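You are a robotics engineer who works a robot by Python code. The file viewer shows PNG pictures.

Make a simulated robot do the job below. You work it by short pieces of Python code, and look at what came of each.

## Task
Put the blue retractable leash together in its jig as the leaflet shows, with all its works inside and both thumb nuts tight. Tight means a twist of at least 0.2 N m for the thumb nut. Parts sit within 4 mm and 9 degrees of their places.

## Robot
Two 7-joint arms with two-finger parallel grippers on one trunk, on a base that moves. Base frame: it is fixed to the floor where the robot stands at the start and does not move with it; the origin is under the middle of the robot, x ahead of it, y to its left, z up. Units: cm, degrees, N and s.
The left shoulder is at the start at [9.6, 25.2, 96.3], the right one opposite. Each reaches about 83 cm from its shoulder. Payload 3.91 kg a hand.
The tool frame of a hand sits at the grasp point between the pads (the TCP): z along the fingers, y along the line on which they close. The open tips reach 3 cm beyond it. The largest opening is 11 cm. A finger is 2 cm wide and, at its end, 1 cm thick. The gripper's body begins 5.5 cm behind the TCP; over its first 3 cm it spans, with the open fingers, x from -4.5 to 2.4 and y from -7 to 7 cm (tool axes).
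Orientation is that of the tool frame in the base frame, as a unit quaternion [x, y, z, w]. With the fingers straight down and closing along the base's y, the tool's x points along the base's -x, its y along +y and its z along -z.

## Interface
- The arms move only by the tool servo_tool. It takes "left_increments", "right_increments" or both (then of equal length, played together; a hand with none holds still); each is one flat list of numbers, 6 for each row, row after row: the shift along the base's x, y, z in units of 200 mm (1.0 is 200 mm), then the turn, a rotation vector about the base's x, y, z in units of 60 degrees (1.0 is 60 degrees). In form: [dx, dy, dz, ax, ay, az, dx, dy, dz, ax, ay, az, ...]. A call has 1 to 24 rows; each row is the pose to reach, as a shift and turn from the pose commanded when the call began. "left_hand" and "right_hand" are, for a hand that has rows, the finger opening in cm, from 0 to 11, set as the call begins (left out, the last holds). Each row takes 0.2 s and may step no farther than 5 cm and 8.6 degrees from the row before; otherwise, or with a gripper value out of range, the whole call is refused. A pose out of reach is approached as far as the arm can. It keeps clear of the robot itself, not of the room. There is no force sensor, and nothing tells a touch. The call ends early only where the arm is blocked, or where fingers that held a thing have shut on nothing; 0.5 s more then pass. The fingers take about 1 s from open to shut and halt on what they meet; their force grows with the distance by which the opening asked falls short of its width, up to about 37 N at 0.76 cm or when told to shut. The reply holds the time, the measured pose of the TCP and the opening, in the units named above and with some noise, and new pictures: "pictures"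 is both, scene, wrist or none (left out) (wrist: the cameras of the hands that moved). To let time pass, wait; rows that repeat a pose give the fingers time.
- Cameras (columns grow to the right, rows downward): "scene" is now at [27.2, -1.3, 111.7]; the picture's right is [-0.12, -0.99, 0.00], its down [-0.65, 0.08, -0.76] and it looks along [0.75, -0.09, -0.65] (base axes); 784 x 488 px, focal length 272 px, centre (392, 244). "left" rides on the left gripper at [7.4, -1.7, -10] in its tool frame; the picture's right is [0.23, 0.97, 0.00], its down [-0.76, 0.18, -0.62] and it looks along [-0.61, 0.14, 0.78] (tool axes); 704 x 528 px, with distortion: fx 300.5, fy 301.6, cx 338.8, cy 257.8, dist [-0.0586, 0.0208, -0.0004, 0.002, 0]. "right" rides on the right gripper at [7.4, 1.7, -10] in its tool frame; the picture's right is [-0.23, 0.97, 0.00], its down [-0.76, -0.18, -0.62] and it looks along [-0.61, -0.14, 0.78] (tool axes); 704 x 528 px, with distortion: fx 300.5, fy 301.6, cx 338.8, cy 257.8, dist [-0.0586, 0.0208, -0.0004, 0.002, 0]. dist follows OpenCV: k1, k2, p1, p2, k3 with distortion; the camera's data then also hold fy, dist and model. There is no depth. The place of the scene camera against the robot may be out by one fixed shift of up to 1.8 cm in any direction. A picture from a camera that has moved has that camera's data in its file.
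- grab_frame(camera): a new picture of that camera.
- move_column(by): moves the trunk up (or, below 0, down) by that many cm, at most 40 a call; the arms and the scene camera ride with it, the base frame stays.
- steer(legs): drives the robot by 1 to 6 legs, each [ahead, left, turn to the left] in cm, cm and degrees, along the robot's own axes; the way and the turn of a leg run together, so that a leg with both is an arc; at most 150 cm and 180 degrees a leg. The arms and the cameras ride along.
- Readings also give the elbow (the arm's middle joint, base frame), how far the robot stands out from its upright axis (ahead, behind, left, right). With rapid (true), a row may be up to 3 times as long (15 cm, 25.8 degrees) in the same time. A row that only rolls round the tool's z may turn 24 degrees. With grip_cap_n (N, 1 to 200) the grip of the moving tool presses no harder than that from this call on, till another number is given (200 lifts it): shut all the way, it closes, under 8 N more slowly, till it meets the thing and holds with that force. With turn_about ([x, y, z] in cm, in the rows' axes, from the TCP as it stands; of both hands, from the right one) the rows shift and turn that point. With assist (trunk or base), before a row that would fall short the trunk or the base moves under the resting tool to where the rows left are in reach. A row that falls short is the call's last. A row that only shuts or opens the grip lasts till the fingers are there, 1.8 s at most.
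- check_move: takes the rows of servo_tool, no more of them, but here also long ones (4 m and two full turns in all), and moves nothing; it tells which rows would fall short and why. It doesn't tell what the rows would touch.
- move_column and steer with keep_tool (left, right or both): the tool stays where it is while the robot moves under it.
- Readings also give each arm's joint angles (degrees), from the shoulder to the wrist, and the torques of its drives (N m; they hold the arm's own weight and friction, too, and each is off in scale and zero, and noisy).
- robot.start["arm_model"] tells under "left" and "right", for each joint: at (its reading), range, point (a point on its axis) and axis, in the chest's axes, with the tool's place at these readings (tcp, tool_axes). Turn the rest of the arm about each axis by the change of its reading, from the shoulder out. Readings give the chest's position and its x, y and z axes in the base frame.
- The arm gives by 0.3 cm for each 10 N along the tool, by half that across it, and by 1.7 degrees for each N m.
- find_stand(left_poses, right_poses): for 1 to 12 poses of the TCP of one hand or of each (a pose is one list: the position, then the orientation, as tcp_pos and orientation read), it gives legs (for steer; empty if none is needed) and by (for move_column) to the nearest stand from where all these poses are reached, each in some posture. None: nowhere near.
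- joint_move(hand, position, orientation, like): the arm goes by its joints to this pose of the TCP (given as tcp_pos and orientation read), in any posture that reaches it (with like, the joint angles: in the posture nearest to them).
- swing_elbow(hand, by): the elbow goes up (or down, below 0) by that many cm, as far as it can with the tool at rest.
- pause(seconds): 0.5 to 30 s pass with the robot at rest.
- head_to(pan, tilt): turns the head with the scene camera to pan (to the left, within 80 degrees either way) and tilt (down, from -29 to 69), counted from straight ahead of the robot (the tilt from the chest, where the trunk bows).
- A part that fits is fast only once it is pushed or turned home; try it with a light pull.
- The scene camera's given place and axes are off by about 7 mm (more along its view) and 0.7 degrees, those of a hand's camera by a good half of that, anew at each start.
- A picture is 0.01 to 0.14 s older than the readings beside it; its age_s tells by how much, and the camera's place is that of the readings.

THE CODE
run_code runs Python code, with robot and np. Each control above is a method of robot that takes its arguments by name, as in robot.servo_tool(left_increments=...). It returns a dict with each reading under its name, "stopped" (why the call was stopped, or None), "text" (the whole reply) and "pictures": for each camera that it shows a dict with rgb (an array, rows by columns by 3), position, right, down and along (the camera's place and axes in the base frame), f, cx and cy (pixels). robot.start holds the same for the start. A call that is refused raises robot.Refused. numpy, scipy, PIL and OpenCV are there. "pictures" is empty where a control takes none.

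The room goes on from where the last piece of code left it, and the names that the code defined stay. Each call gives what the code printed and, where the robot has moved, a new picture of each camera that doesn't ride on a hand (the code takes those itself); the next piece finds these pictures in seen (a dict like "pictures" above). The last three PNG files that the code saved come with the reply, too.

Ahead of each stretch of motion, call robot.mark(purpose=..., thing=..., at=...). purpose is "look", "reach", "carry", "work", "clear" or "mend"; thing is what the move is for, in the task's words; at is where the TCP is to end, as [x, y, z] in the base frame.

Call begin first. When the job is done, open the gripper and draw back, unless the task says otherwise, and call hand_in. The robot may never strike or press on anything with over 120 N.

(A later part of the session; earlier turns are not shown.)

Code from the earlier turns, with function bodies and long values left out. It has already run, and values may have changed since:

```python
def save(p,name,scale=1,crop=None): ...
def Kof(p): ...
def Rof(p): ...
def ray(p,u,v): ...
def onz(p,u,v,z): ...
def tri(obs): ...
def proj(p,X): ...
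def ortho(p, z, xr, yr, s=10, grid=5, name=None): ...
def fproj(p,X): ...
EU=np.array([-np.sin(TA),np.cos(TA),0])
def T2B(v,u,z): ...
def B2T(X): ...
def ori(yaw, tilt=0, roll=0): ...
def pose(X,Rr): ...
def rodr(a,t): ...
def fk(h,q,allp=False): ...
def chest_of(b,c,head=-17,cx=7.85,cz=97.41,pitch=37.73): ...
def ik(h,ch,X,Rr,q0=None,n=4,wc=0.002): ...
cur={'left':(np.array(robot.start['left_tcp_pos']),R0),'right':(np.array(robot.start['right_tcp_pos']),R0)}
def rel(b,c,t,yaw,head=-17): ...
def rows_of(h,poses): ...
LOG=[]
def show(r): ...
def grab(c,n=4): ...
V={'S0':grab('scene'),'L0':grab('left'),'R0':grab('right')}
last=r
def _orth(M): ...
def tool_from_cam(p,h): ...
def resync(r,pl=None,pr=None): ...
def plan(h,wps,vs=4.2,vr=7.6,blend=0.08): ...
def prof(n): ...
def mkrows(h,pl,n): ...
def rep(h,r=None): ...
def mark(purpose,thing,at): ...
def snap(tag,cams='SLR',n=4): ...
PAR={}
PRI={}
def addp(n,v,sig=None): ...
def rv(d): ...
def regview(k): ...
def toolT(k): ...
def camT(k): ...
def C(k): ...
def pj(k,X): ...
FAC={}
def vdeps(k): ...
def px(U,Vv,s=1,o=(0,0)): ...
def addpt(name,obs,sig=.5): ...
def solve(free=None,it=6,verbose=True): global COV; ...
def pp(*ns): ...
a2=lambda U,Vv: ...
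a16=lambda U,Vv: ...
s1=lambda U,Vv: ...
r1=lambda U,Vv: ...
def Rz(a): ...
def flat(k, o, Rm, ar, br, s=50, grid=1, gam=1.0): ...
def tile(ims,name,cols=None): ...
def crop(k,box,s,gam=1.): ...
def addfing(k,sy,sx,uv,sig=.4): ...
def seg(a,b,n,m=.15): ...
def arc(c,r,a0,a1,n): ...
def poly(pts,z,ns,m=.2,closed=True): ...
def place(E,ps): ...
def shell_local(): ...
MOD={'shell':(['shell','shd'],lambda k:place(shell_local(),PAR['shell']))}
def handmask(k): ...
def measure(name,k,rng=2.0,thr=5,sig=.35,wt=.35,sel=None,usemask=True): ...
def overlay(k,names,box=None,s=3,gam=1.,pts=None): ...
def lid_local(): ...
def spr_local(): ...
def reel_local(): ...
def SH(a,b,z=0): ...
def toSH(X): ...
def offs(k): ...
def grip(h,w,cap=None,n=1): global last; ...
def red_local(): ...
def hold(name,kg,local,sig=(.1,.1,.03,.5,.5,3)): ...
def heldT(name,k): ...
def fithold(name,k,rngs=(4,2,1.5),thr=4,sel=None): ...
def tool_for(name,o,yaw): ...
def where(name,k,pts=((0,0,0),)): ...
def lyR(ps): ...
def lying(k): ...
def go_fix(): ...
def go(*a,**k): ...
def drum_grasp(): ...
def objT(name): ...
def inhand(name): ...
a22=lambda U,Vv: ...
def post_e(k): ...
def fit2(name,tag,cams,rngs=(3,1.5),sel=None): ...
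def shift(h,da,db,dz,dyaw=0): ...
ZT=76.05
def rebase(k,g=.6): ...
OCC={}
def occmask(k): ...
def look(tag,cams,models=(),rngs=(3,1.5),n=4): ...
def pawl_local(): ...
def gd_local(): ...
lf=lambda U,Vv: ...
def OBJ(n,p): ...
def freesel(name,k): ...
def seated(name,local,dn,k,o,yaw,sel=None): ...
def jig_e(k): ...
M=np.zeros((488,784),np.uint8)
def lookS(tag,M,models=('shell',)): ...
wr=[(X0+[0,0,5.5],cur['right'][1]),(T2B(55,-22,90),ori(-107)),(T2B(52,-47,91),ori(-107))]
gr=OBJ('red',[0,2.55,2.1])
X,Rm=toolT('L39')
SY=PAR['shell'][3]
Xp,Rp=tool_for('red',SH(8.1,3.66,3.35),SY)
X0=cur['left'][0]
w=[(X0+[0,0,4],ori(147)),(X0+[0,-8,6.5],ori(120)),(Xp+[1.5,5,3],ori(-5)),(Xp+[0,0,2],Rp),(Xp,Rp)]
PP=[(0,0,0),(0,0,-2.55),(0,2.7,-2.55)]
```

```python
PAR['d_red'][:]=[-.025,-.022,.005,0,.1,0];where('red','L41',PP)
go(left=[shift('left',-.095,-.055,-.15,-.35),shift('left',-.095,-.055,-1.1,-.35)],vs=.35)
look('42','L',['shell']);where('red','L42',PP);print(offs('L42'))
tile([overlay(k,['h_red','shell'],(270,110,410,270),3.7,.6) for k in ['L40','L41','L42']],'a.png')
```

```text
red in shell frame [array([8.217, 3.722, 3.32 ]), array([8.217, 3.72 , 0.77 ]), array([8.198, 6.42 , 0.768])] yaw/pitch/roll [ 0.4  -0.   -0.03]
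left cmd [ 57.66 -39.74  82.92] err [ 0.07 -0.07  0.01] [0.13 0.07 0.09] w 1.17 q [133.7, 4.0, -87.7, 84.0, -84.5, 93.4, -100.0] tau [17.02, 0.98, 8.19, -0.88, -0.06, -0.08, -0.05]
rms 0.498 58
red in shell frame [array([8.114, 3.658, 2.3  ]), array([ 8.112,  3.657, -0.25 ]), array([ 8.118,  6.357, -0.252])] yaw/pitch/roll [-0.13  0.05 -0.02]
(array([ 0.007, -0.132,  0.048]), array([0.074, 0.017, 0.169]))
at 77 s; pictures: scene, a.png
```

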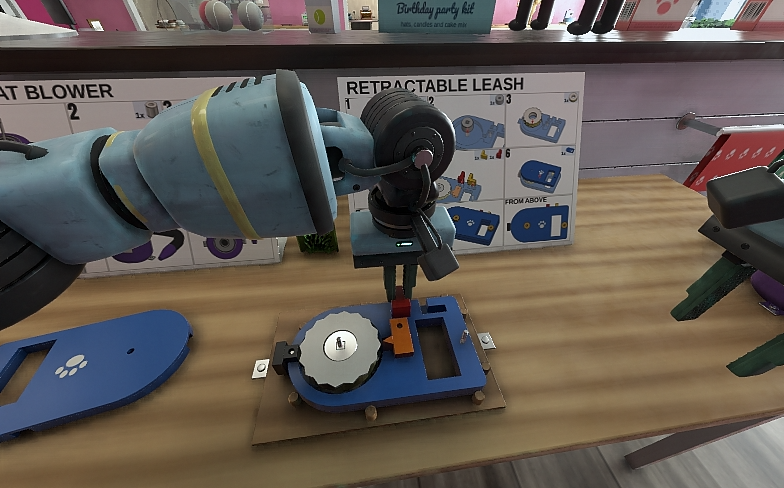

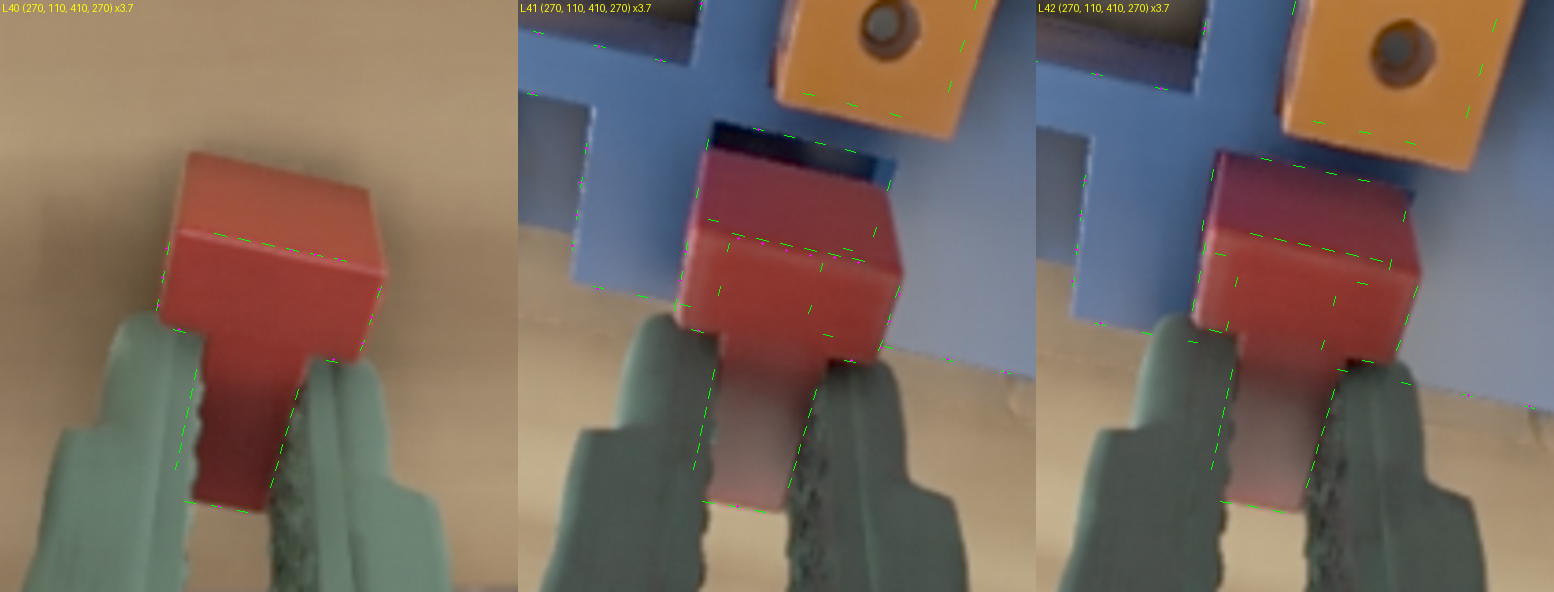

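```python
go(left=[shift('left',0,0,-1.27)],vs=.7)
look('43','L',['shell']);where('red','L43',PP);print(offs('L43'))
assert toSH(heldT('red','L43')[0])[2]<1.2
mark('clear','red button',cur['left'][0]+[0,0,4])
grip('left',2.6)
look('44','L',['shell']);del OCC['h_red']
seated('red',red_local,'redd','L44',SH(8.1,3.66,.97),SY)
overlay('L44',['red2','shell'],(200,60,500,280),4,.8).save('a.png')
ZP=78.57
for q in [(238,228),(272,222),(335,240),(226,263)]: print(B2T(onz(C('S0'),*px(*q,5,(0,150)),ZP)))
print(B2T(onz(C('L2'),*a2(1213,825),ZP)))
c=T2B(63,86,ZP)
tile([flat(k,c,Rz(-107),(-14,24),(-12,16),20,2,.8) for k in ['S0','L2','L0','L6']],'b.png',2)
tile([crop('S0',(0,170,150,250),6,.8),crop('L2',(560,330,704,450),5,.8)],'c.png')
X,e=tri([(C('S0'),*px(484,289,5,(0,150))),(C('L2'),*a2(1195,748))]);print('clamp',B2T(X),e)
X,e=tri([(C('S0'),*px(790,345,5,(0,150))),(C('L2'),*a2(1076,620))]);print('buckle',B2T(X),e)
```

```text
left cmd [ 57.66 -39.74  81.65] err [-0.13 -0.04 -0.13] [0.13 0.07 0.09] w 1.17 q [132.6, 4.1, -88.5, 84.4, -85.5, 92.4, -99.8] tau [17.22, 1.09, 8.38, -0.55, -0.06, -0.08, -0.01]
rms 0.537 51
red in shell frame [array([8.124, 3.641, 0.978]), array([ 8.12 ,  3.637, -1.572]), array([ 8.126,  6.337, -1.576])] yaw/pitch/roll [-0.13  0.08 -0.08]
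(array([-0.011, -0.138, -0.006]), array([0.118, 0.058, 0.167]))
left cmd [ 57.66 -39.74  81.65] err [-0.13 -0.04 -0.13] [0.13 0.07 0.09] w 2.54 q [132.6, 4.1, -88.5, 84.4, -85.5, 92.4, -99.8] tau [17.21, 0.65, 8.25, -0.73, -0.01, -0.03, -0.02]
rms 0.666 50
red seated at [8.101 3.629 0.996] -0.16
[66.075 92.469 78.57 ]
[66.773 91.542 78.57 ]
[65.963 87.095 78.57 ]
[63.563 89.72  78.57 ]
[63.38  89.668 78.57 ]
clamp [59.61  69.057 82.069] [0.01, 0.01]
buckle [59.379 56.265 81.246] [0.04, 0.04]
at 78 s; pictures: scene, a.png, b.png, c.png
```

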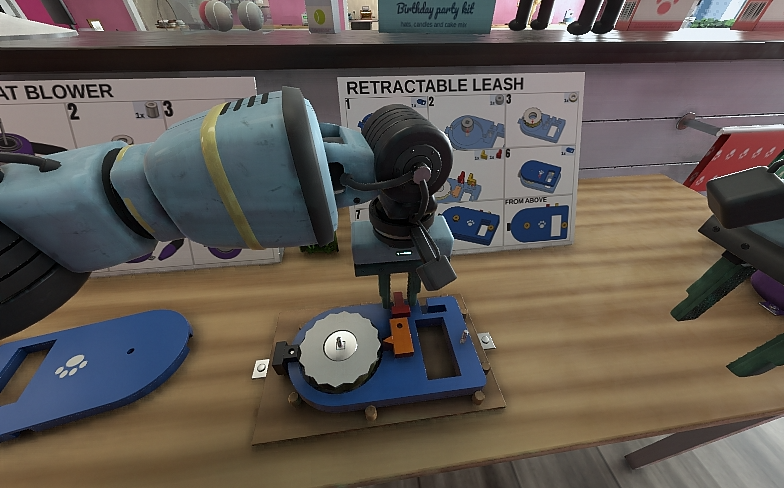

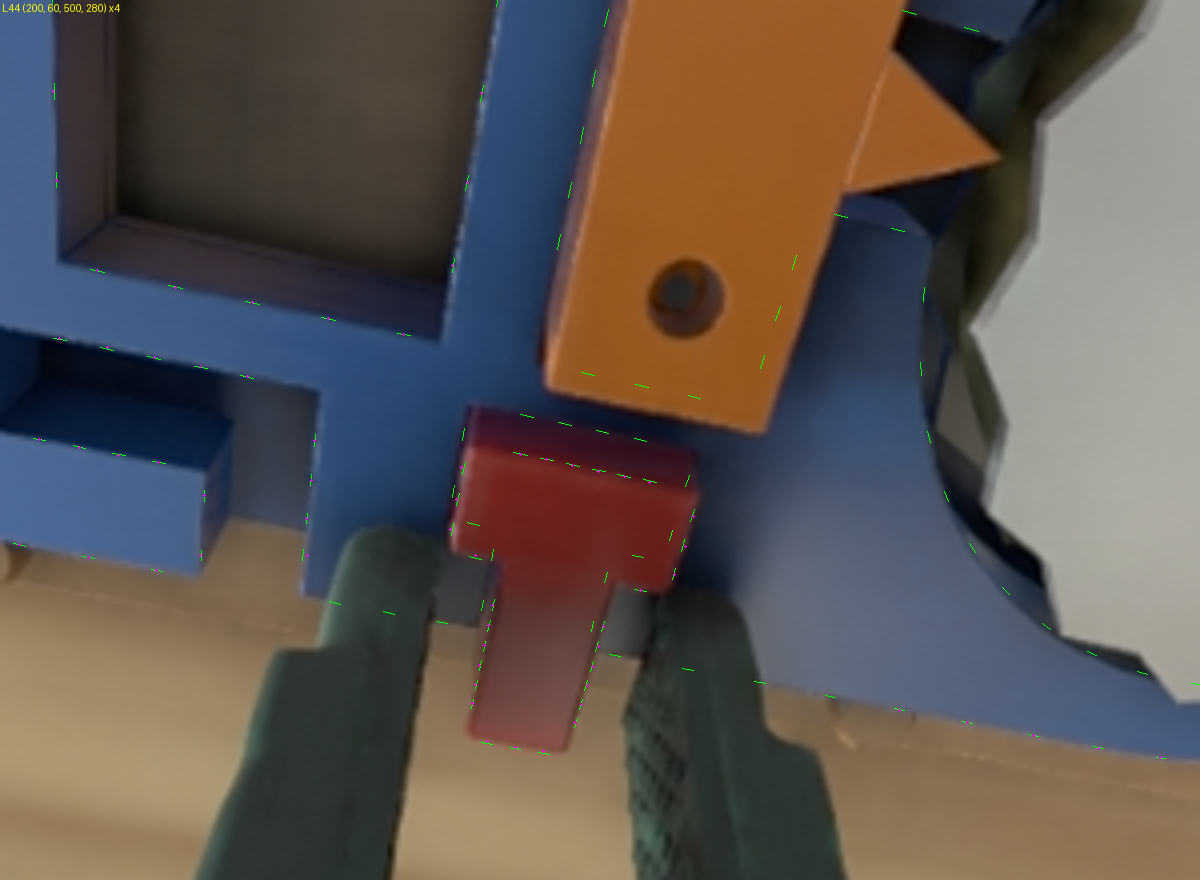

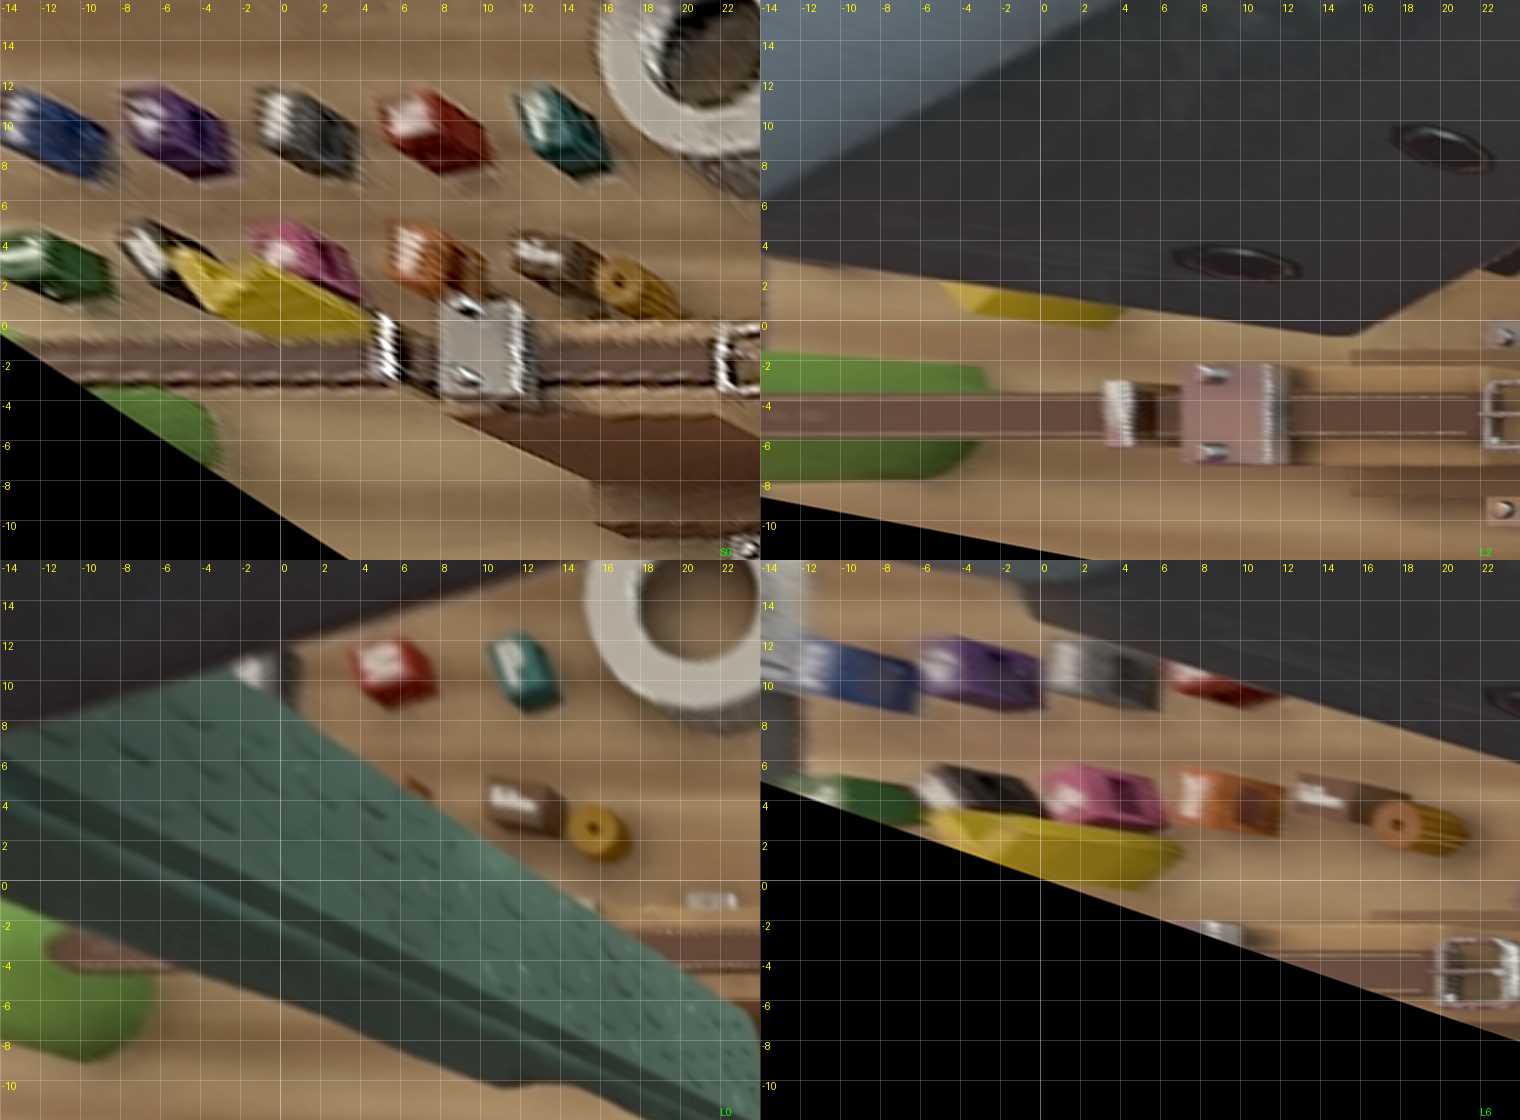

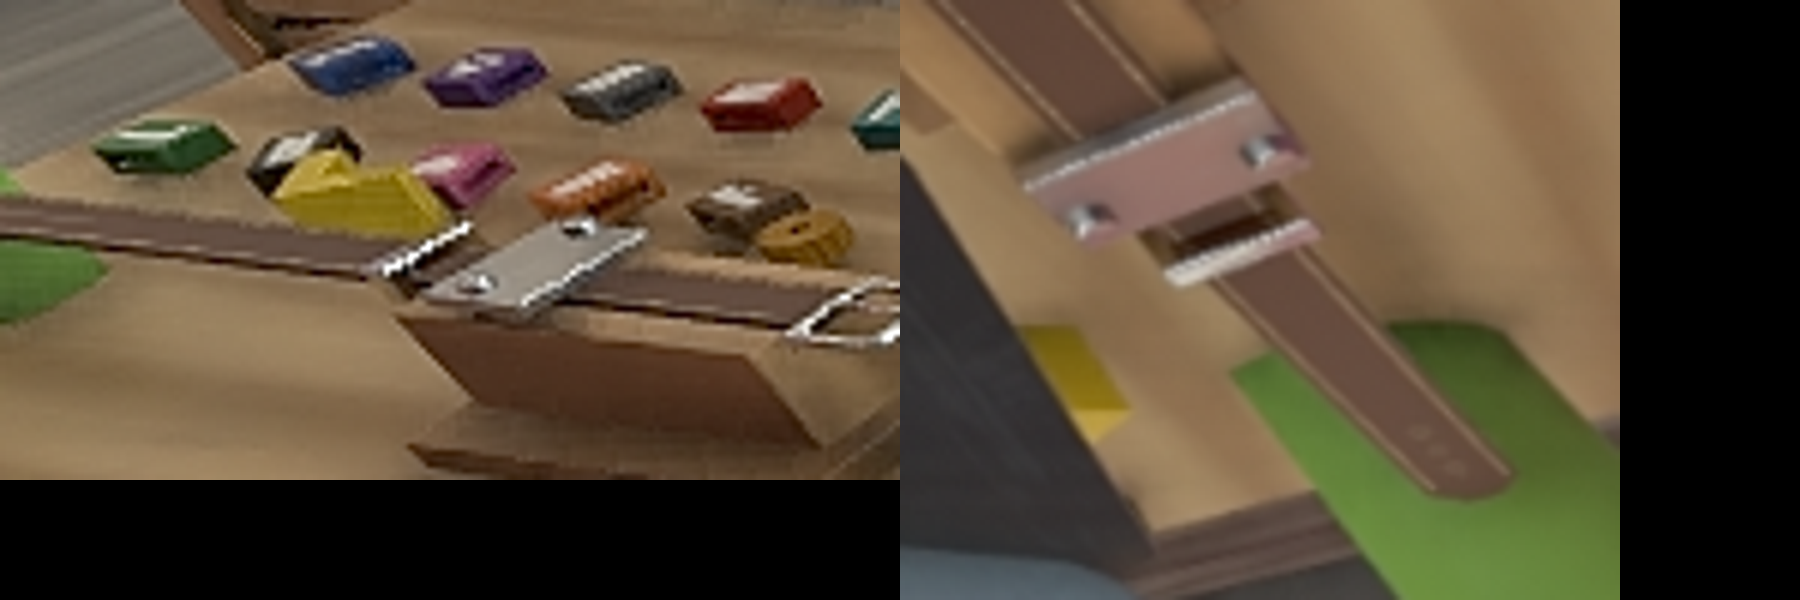

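```python
print('left foot',B2T(onz(C('S0'),*a2(305,786),0)),B2T(onz(C('L0'),*a16(745,272),0)))
X,e=tri([(C('S0'),*a2(305,786)),(C('L0'),*a16(748,270))]);print(B2T(X),e)
print('right foot',B2T(onz(C('S1'),*a2(1265,935),0)))
print('table edge',B2T(onz(C('L25'),*a22(700,527),ZT)),'table corner',B2T(onz(C('L0'),*a16(974,484),ZT)))
for k,q in [('L12',(1072,552)),('L13',(1100,558)),('L11',(1272,172))]:
    print(k,[B2T(onz(C(k),*a22(*q),z)).round(1) for z in (5,25,45)])
print(last['stands out'],B2T([*last['robot x, y, heading'][:2],0]))
p=grab('right');save(p,'a.png',1.5);save(V['L25'],'b.png',1.5)
```

```text
left foot [ 51.811 103.339  -0.   ] [ 52.743 102.547   0.   ]
[ 51.629 102.107   1.346] [0.14, 0.14]
right foot [ 51.913 -95.782   0.   ]
table edge [48.08  38.409 76.05 ] table corner [ 48.392 107.978  76.05 ]
L12 [array([  3. , -49.3,   5. ]), array([ 15.7, -40.5,  25. ]), array([ 28.5, -31.7,  45. ])]
L13 [array([ -1.4, -47.8,   5. ]), array([ 12.6, -39.1,  25. ]), array([ 26.6, -30.5,  45. ])]
L11 [array([ -2.1, -53.8,   5. ]), array([ 12. , -42.5,  25. ]), array([ 26.1, -31.2,  45. ])]
[55.4, 32.3, 31.6, 63.1] [ 15.825 -16.191   0.   ]
at 78 s; pictures: a.png, b.png
```

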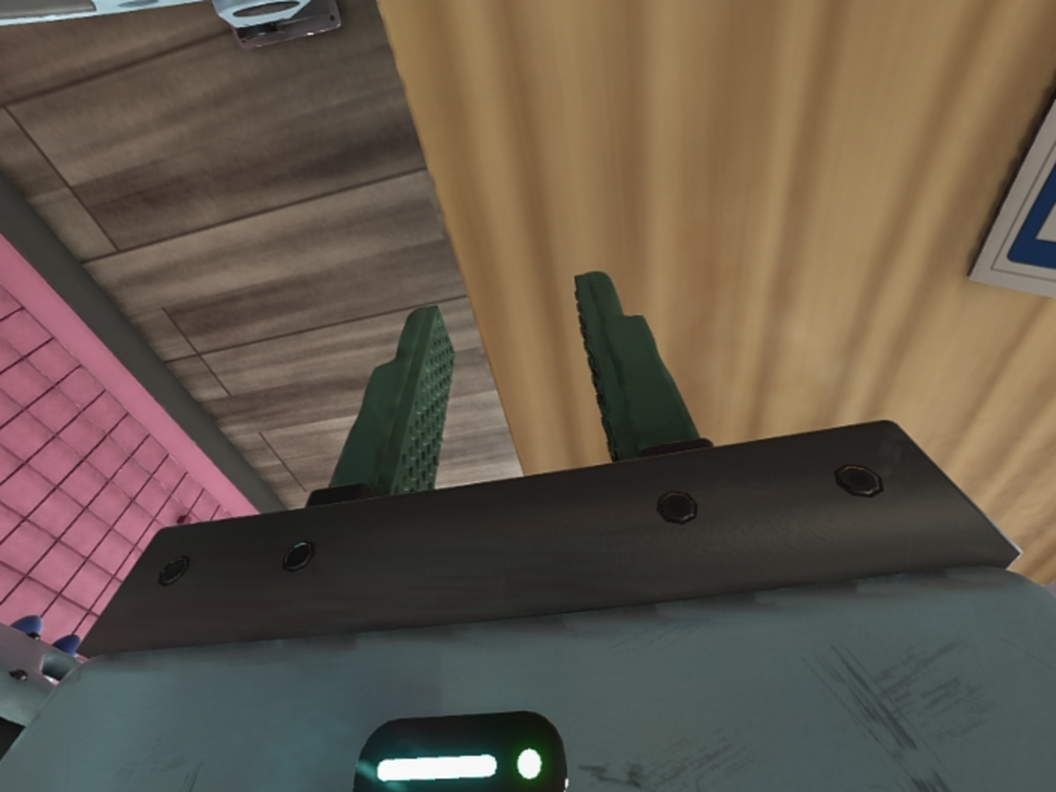

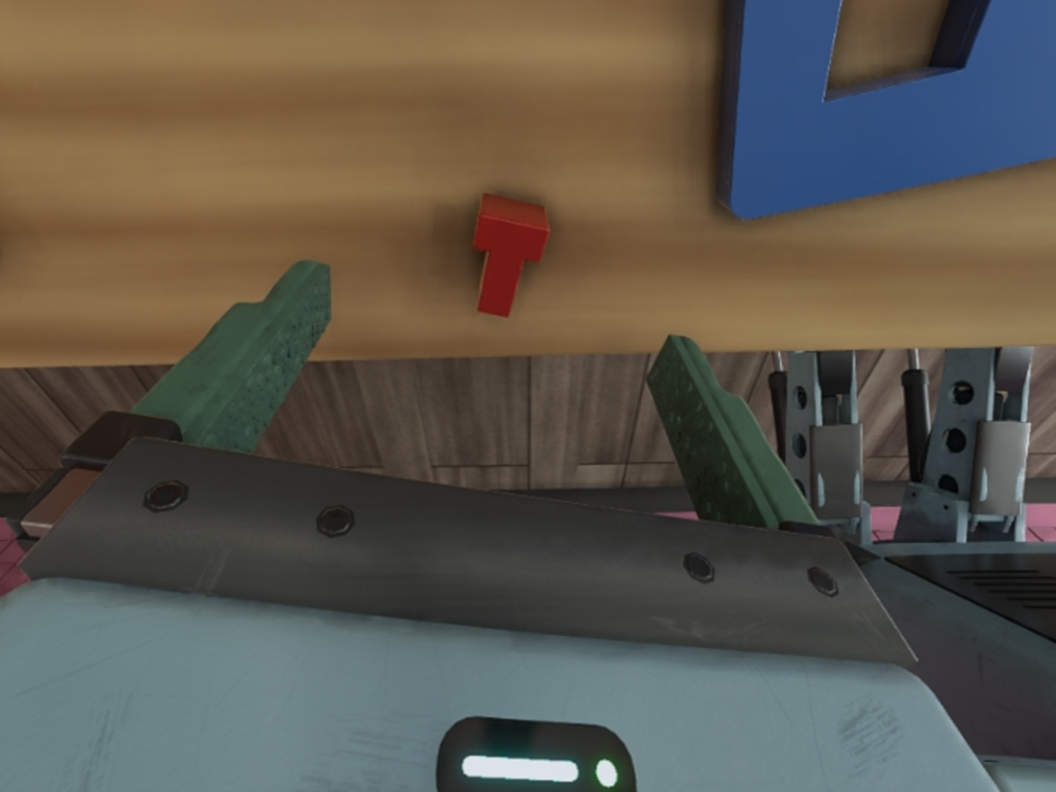

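```python
X0=cur['left'][0]
w=[(X0+[0,0,5],ori(-17)),(T2B(62,-8,89.5),ori(-8)),(T2B(64,47.5,89),ori(28))]
go(left=w,check=True)
mark('reach','yellow lock slide',T2B(65,90.5,80.7))
go(left=w)
def drive(legs):
    global last
    r=robot.steer(legs=legs);last=r;LOG.append(r);print(r['stopped'],r['robot x, y, heading'],B2T([*r['robot x, y, heading'][:2],0]))
    resync(r,grab('left',1),grab('right',1));r['cmd']=dict(cur)
    assert not r['stopped']
drive([[0,42,0]])
look('45','LS');print(B2T(cur['left'][0]))
save(V['L45'],'a.png',2);flat('L45',T2B(65,89.5,ZP),Rz(-107),(-10,10),(-8,8),55,1,.8).save('b.png')
```

```text
21 rows: every row is in reach
left cmd [75.09 26.71 89.  ] err [-0.05  0.02  0.02] [-0.14  0.08  0.13] w 2.54 q [137.5, 77.6, -80.7, 71.0, -94.0, 108.5, -141.9] tau [10.81, -3.07, 7.39, 1.03, -0.09, -0.1, -0.03]
None [22.3, 20.32, -17.0] [15.385 25.952  0.   ]
[64.031 89.695 89.068]
at 87 s; pictures: scene, a.png, b.png
```

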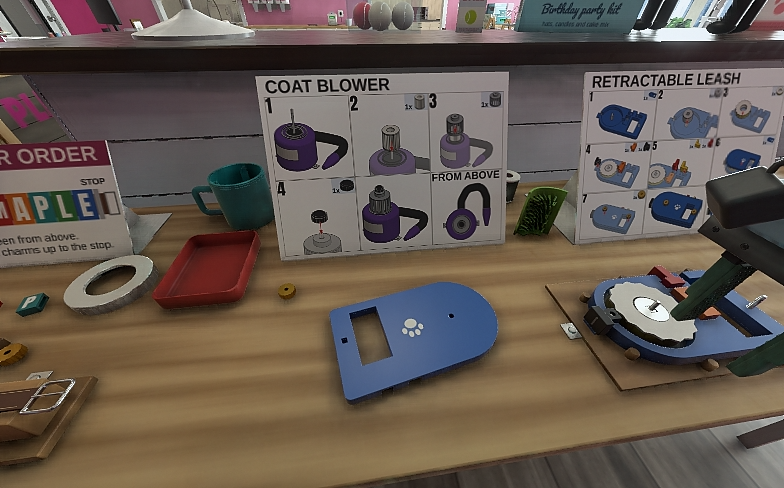

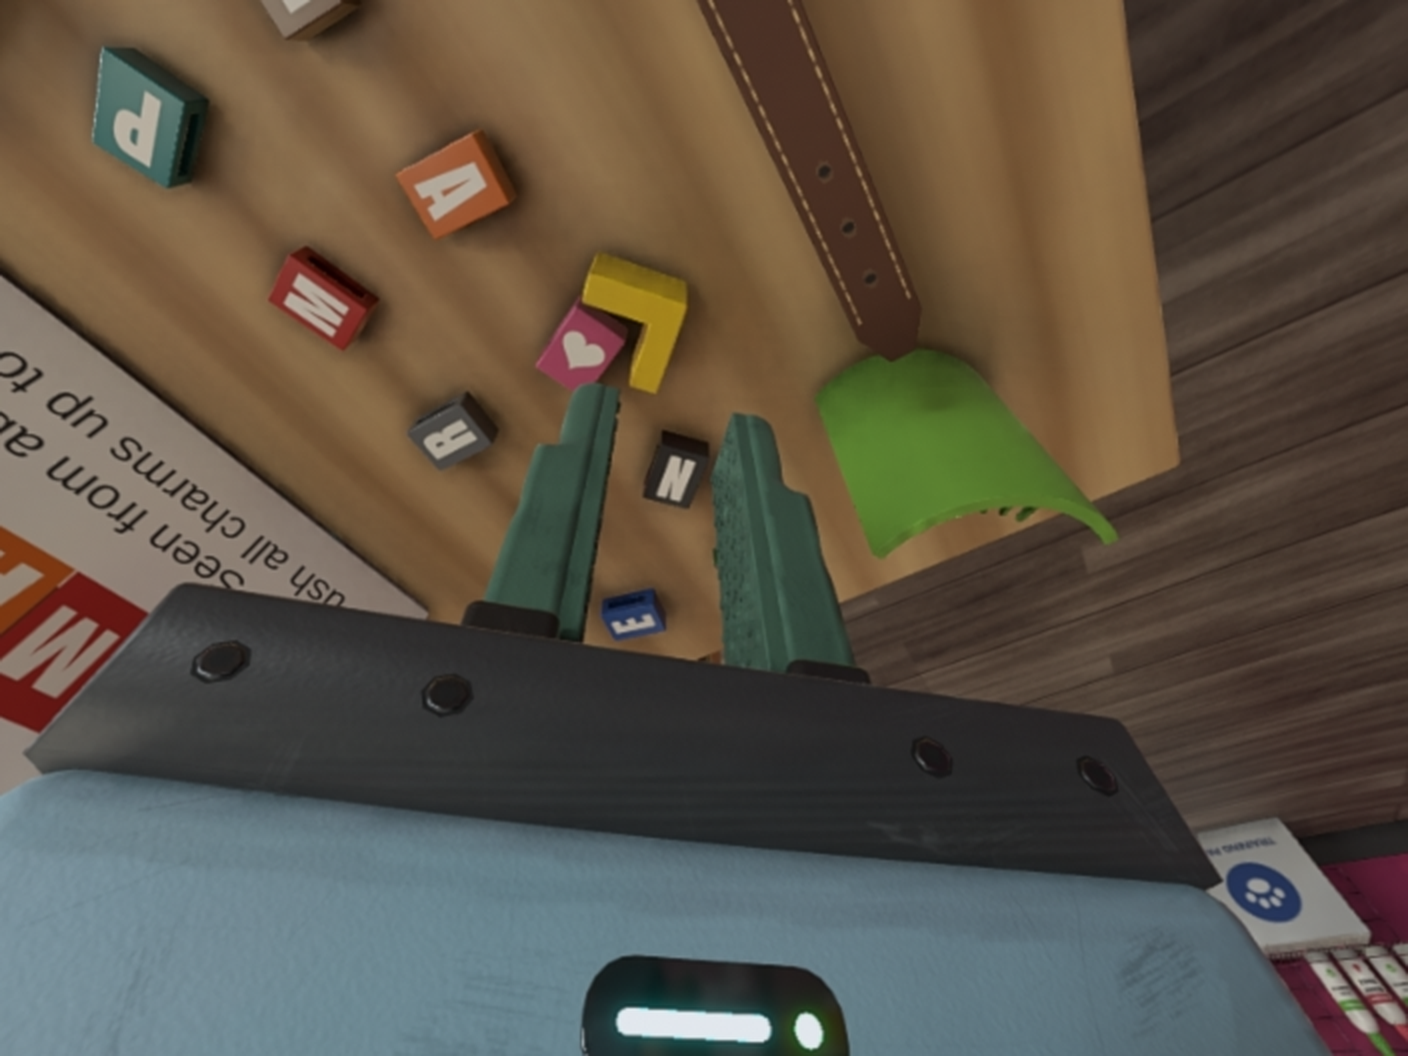

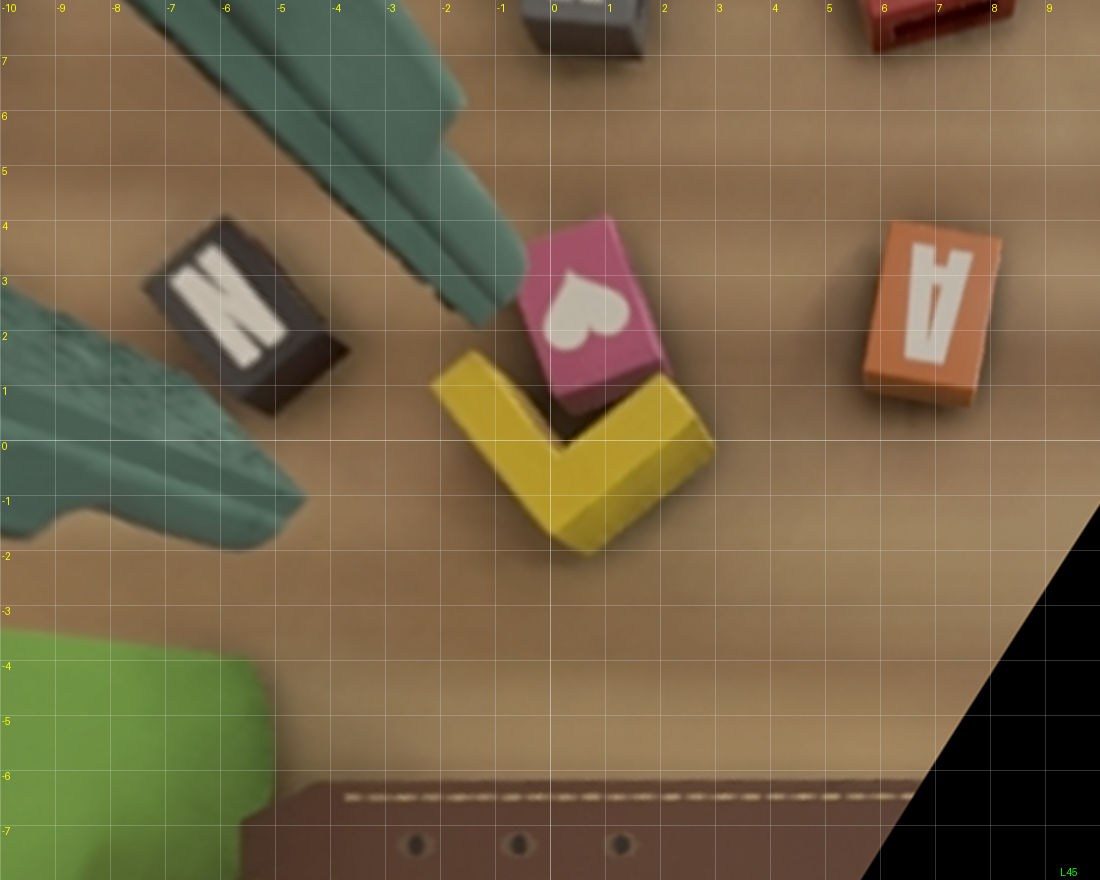

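```python
c=T2B(65,89.5,ZP)+Rz(-107)@[0.0,-1.72,0]
addp('yel',[*c,-107+39],[5,5,.03,20]);addp('yeld',[3.5,1.1,1.1,3.52],.1)
def yel_local():
    a,b,c,d=PAR['yeld'];return poly([(0,0),(a,0),(a,b),(c,b),(c,d),(0,d)],0,[8,3,5,5,3,8],.18)
MOD['yel']=(['yel','yeld'],lambda k:place(yel_local(),PAR['yel']))
for rng in (3,1.5): measure('yel','L45',rng,usemask=False);solve(free=['yel','yeld'])
pp('yel','yeld')
print('brush base',[B2T(onz(C('L45'),*a2(*q),ZT)).round(1) for q in [(925,350),(818,397),(860,358)]])
for a,b in [((880,555),(881,562)),((1115,540),(939,550))]:
    X,e=tri([(C('L45'),*a2(*a)),(C('L0'),*a16(*b))]);print('brush top',B2T(X),e)
for z in (84,85,86,87): print(z,[B2T(onz(C('L45'),*a2(*q),z)).round(1) for q in [(880,555),(940,515),(1020,503),(1115,540)]])
X,e=tri([(C('L45'),*a2(584,351)),(C('S0'),*px(385,235,5,(0,150)))]);print('pink top',B2T(X),e)
X,e=tri([(C('L45'),*a2(138,128)),(C('L0'),*px(900,997,5,(240,130))),(C('S45'),29,301)]);print('P top',B2T(X),e)
gy=OBJ('yel',[.55,2.4,2.1]);Ry=ori(PAR['yel'][3]+90);print(B2T(gy))
for x,y in [(-4.5,7),(2.4,7),(-4.5,-7)]:print(B2T(gy+Ry.apply([x,y,-5.5])))
tile([crop('L0',(515,290,605,365),8),overlay('L45',['yel'],s=7)],'a.png')
# the body's real outline, from the head camera
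def body(k,hk,x,y,z):
    X,Rm=toolT(hk);c=np.array([[a,b,c] for a in x for b in y for c in z])@Rm.T+X
    return np.vstack([seg(c[i],c[j],25,0) for i in range(8) for j in range(i) if bin(i^j).count('1')==1])
MOD['tmp']=([],lambda k:body(k,'L12',[-4.5,2.4],[-7,7],[-8.5,-5.5]));i1=overlay('S12',['tmp'],s=4)
MOD['tmp']=([],lambda k:body(k,'R35',[-4.5,2.4],[-7,7],[-8.5,-5.5]));i2=overlay('S35',['tmp'],s=4)
tile([i1,i2],'b.png')
```

```text
rms 0.778 32
rms 0.736 32
yel [ 86.656  67.099  78.57  -68.201] +- [0.02  0.032 0.03  0.701]
yeld [3.473 1.079 1.212 3.516] +- [0.031 0.024 0.029 0.033]
brush base [array([56.5, 96.8, 76. ]), array([61.1, 96.5, 76. ]), array([58.9, 95.8, 76. ])]
brush top [61.22  98.343 84.037] [0.01, 0.01]
brush top [54.899 99.84  85.644] [0.07, 0.07]
84 [array([61.2, 98.4, 84. ]), array([59. , 97.8, 84. ]), array([56.7, 98.7, 84. ]), array([ 54.3, 102. ,  84. ])]
85 [array([61.1, 97.4, 85. ]), array([59. , 96.8, 85. ]), array([56.9, 97.6, 85. ]), array([ 54.6, 100.7,  85. ])]
86 [array([61. , 96.4, 86. ]), array([59.1, 95.8, 86. ]), array([57.1, 96.6, 86. ]), array([55. , 99.5, 86. ])]
87 [array([60.9, 95.4, 87. ]), array([59.1, 94.9, 87. ]), array([57.3, 95.6, 87. ]), array([55.4, 98.2, 87. ])]
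pink top [68.249 89.226 76.959] [0.42, 0.42]
P top [75.121 75.776 77.277] [0.02, 0.04, 0.02]
[65.466 90.578 80.67 ]
[64.587 98.854 86.17 ]
[59.21 94.53 86.17]
[73.36  87.943 86.17 ]
at 87 s; pictures: a.png, b.png
```

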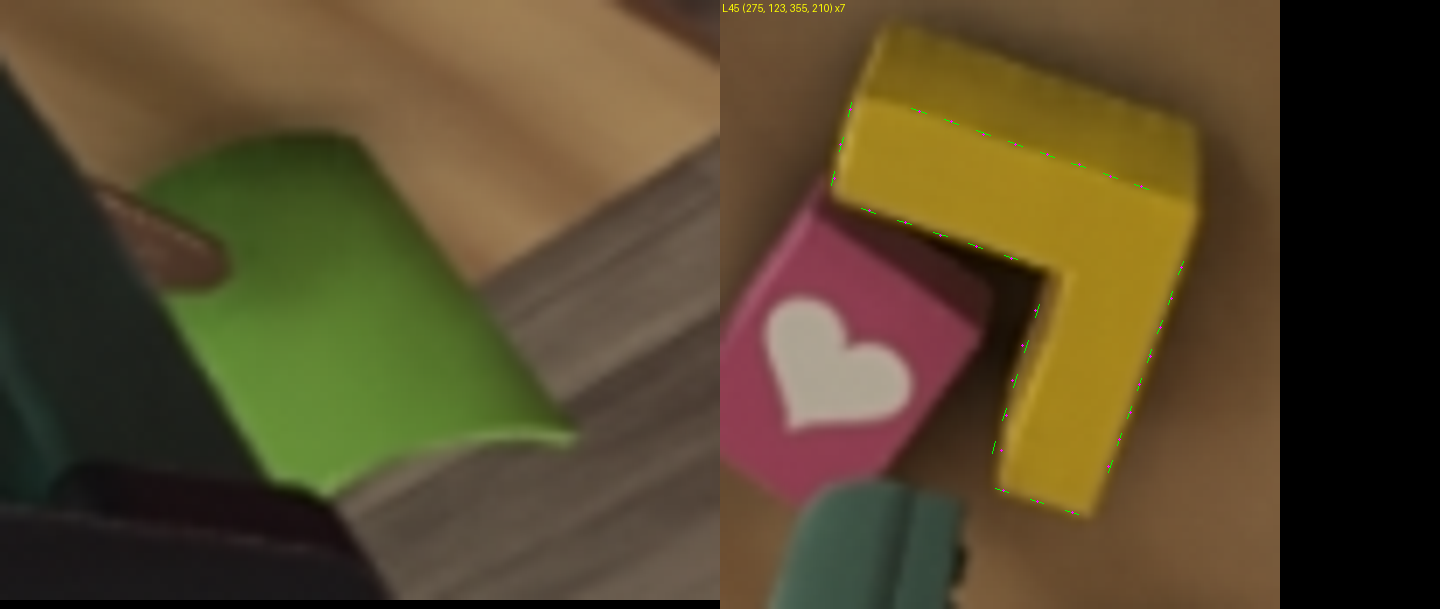

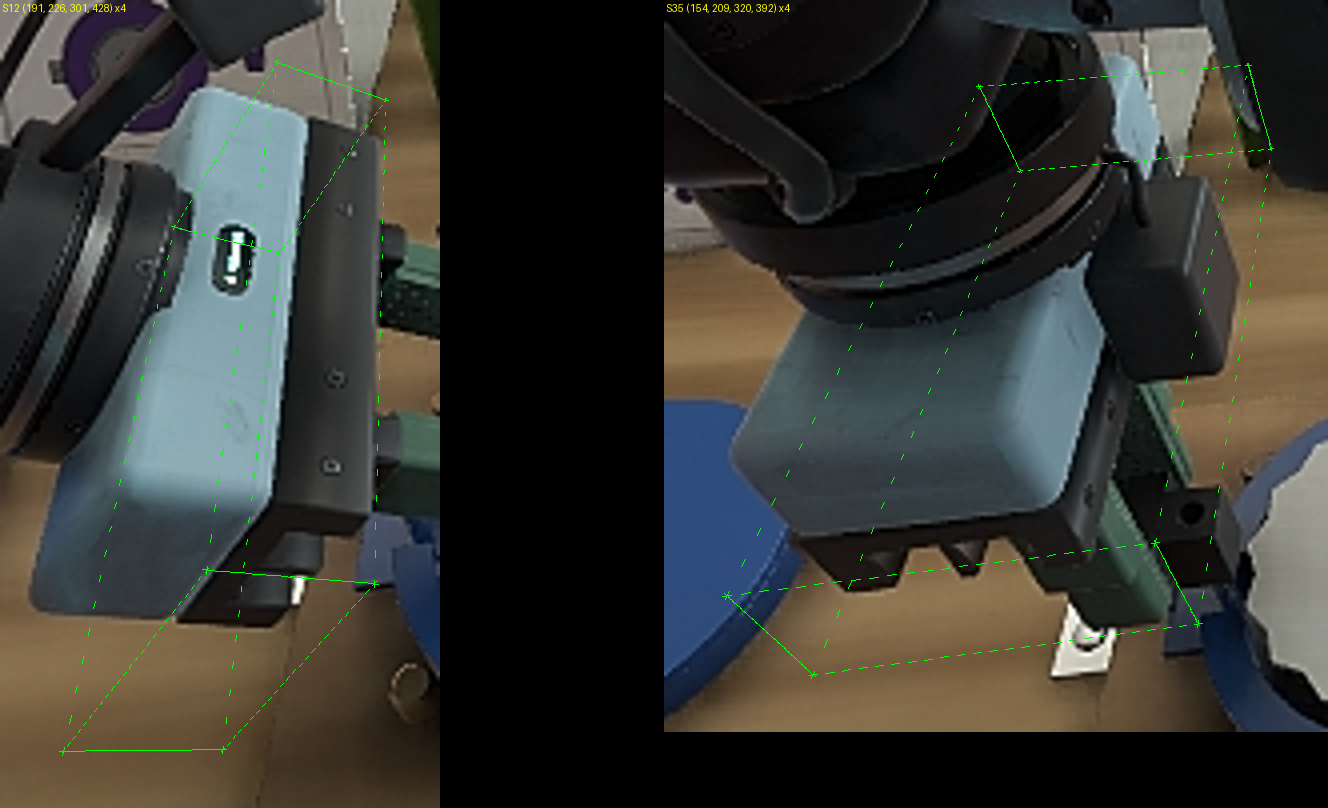

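```python
go(left=[(gy+[0,0,3],Ry),(gy,Ry)],vs=2.0)
look('46','L')
PAR['yeld'][:]=[3.5,1.1,1.1,3.5];PRI['yeld']=(PAR['yeld'].copy(),np.full(4,.02))
for rng in (6,3,1.5):
    measure('yel','L46',rng,usemask=False,thr=3);solve(free=['yel','yeld','v_L45','v_L46'],verbose=False)
print(offs('L46'));pp('yel','yeld')
X,Rm=toolT('L46');l=Rm.T@(OBJ('yel',[.55,2.4,0])-X);print(l)
overlay('L46',['yel'],(150,60,550,310),3.8,.8).save('a.png')
assert abs(l[:2]).max()<.25
grip('left',0,n=2)
look('47','L')
hold('yel','L46',yel_local,(.15,.15,.03,.4,.4,2));fithold('yel','L47',sel=freesel('yel','L47'),thr=2.5);print(inhand('yel')[0])
overlay('L47',['h_yel'],(150,60,550,310),3.8,.8).save('b.png')
```

```text
left cmd [89.09 67.48 80.67] err [-0.18  0.11 -0.17] [-0.13  0.09 -0.24] w 2.54 q [127.1, 77.8, -83.1, 69.6, -92.2, 95.9, -149.7] tau [11.02, 0.56, 7.89, 0.63, 0.04, -0.06, -0.03]
(array([-0.105,  0.091, -0.061]), array([-0.176,  0.112, -0.227]))
yel [ 86.616  67.125  78.564 -68.73 ] +- [0.04  0.041 0.028 0.402]
yeld [3.484 1.086 1.121 3.506] +- [0.015 0.012 0.014 0.016]
[-0.038 -0.102  2.045]
left cmd [89.09 67.48 80.67] err [-0.19  0.12 -0.16] [-0.23 -0.04 -0.24] w 0.97 q [127.1, 77.8, -83.1, 69.6, -92.2, 95.8, -149.7] tau [10.87, 0.05, 7.65, 0.17, -0.02, -0.02, -0.05]
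held yel 19 rms 1.24 [ 0.005  0.078  0.001 -0.005  0.157 -0.346] +- [0.023 0.011 0.026 0.392 0.347 0.534]
[2.364 0.539 2.052]
at 90 s; pictures: scene, a.png, b.png
```

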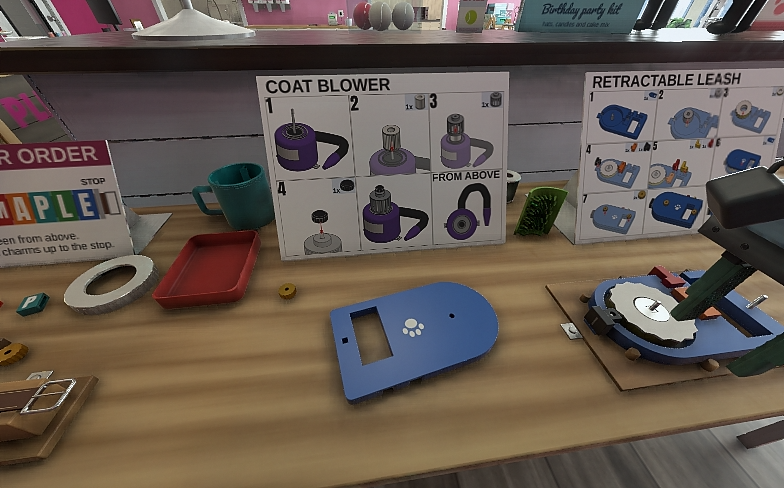

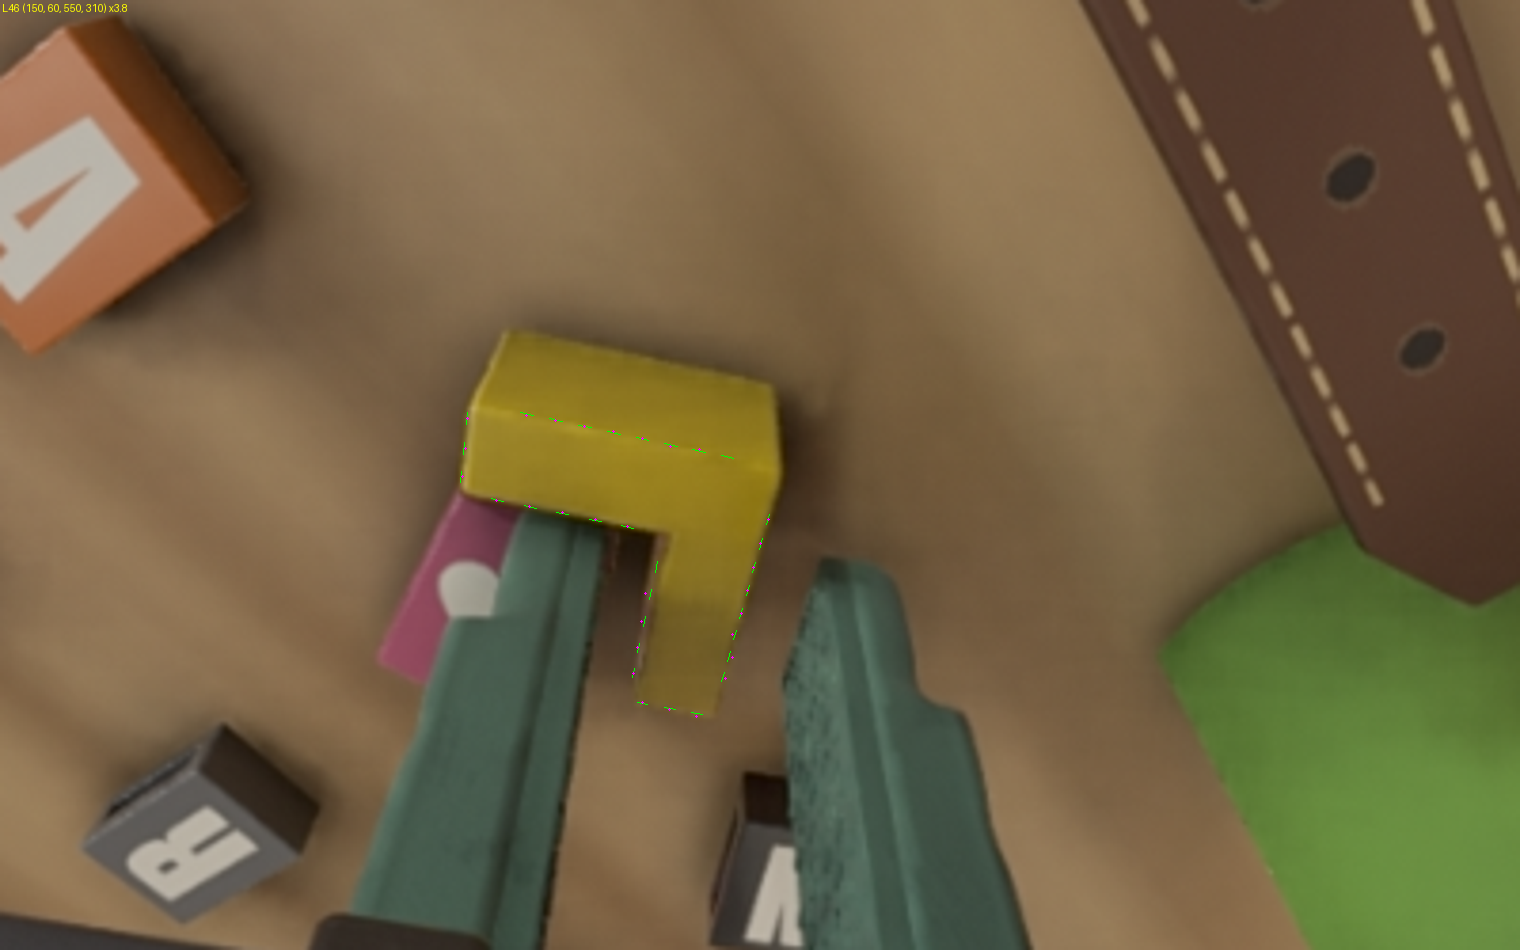

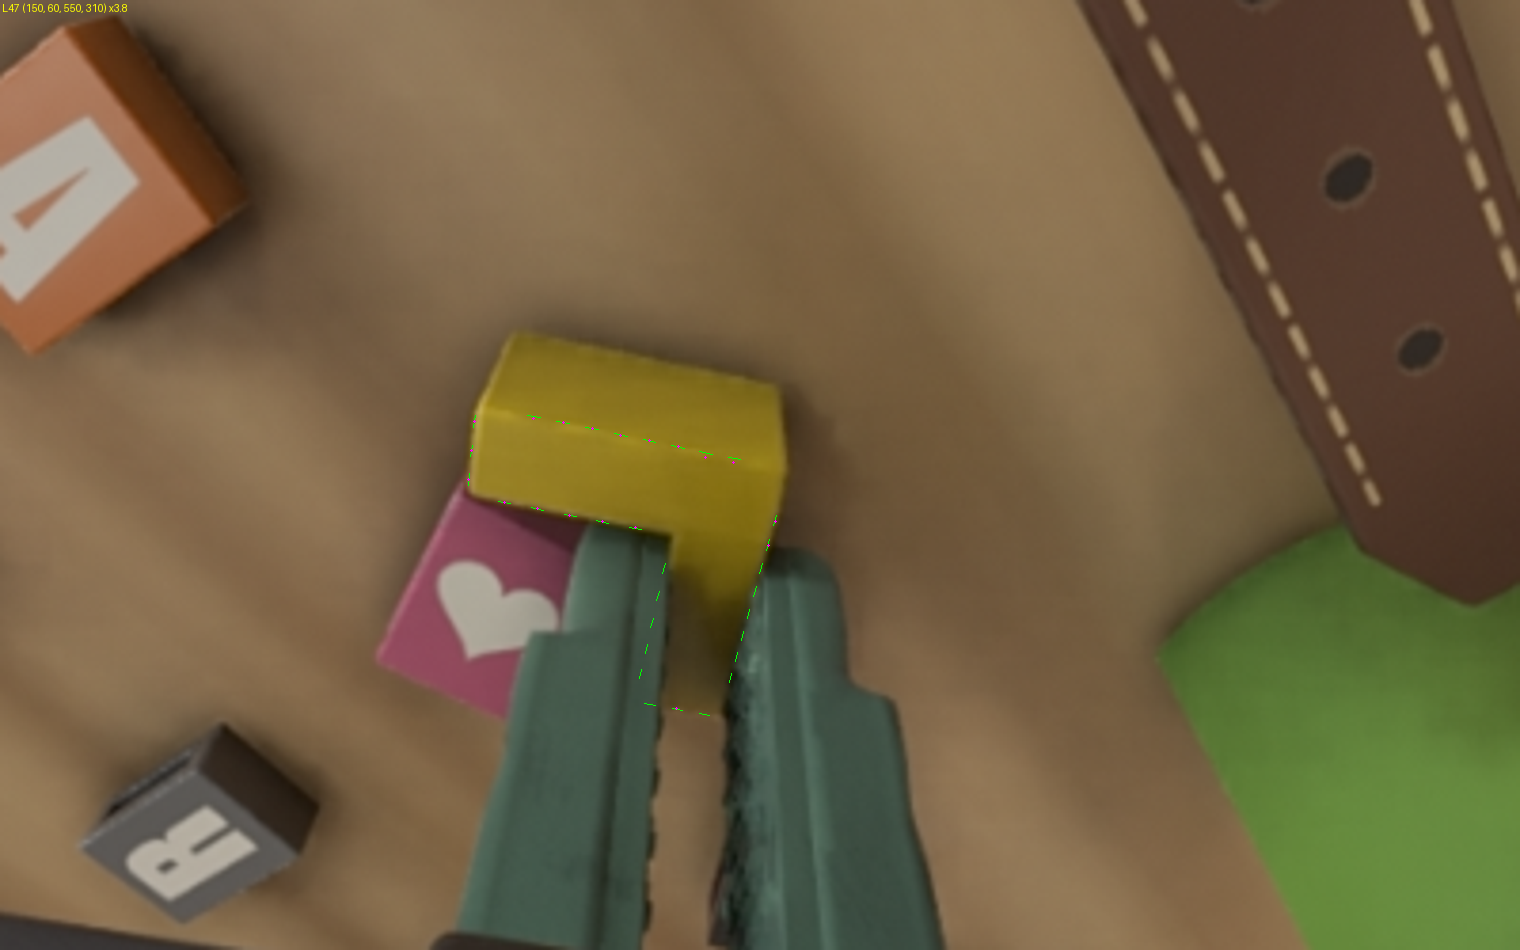

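```python
SY=PAR['shell'][3]
Xp,Rp=tool_for('yel',SH(11.05,3.85,3.35),SY)
mark('carry','yellow lock slide',Xp-[0,0,2.4])
X0=cur['left'][0]
w=[(X0+[0,0,3],cur['left'][1]),(X0+[0,0,7],cur['left'][1]),(T2B(66,78,89),ori(16)),(Xp+42*EU+[0,0,3.8],Rp)]
go(left=w,check=True)
go(left=w,vs=3.8)
look('48','L',['lid'])
drive([[0,-42,0]])
look('49','L',['shell'],rngs=(5,3,1.5));print(offs('L49'))
PP=[(0,0,0),(0,0,-2.55),(3.5,0,-2.55),(0,2.5,-2.55)]
where('yel','L49',PP)
overlay('L49',['shell','h_yel'],(0,0,704,400),2.2,.8).save('a.png')
```

```text
22 rows: every row is in reach
left cmd [68.95 -3.03 87.8 ] err [-0.11 -0.13 -0.05] [ 0.01 -0.03  0.07] w 0.97 q [136.9, -3.4, -83.3, 74.6, -82.8, 98.2, -100.9] tau [17.4, 1.94, 7.79, -0.73, -0.09, -0.1, 0.02]
rms 0.695 85
None [10.58, -19.93, -17.0] [ 15.945 -15.966   0.   ]
rms 1.042 65
(array([-0.006, -0.143,  0.007]), array([-0.039, -0.006,  0.036]))
yel in shell frame [array([11.429,  3.834,  7.124]), array([11.431,  3.841,  4.574]), array([14.931,  3.857,  4.576]), array([11.419,  6.341,  4.581])] yaw/pitch/roll [ 0.27 -0.03  0.15]
at 99 s; pictures: scene, a.png
```

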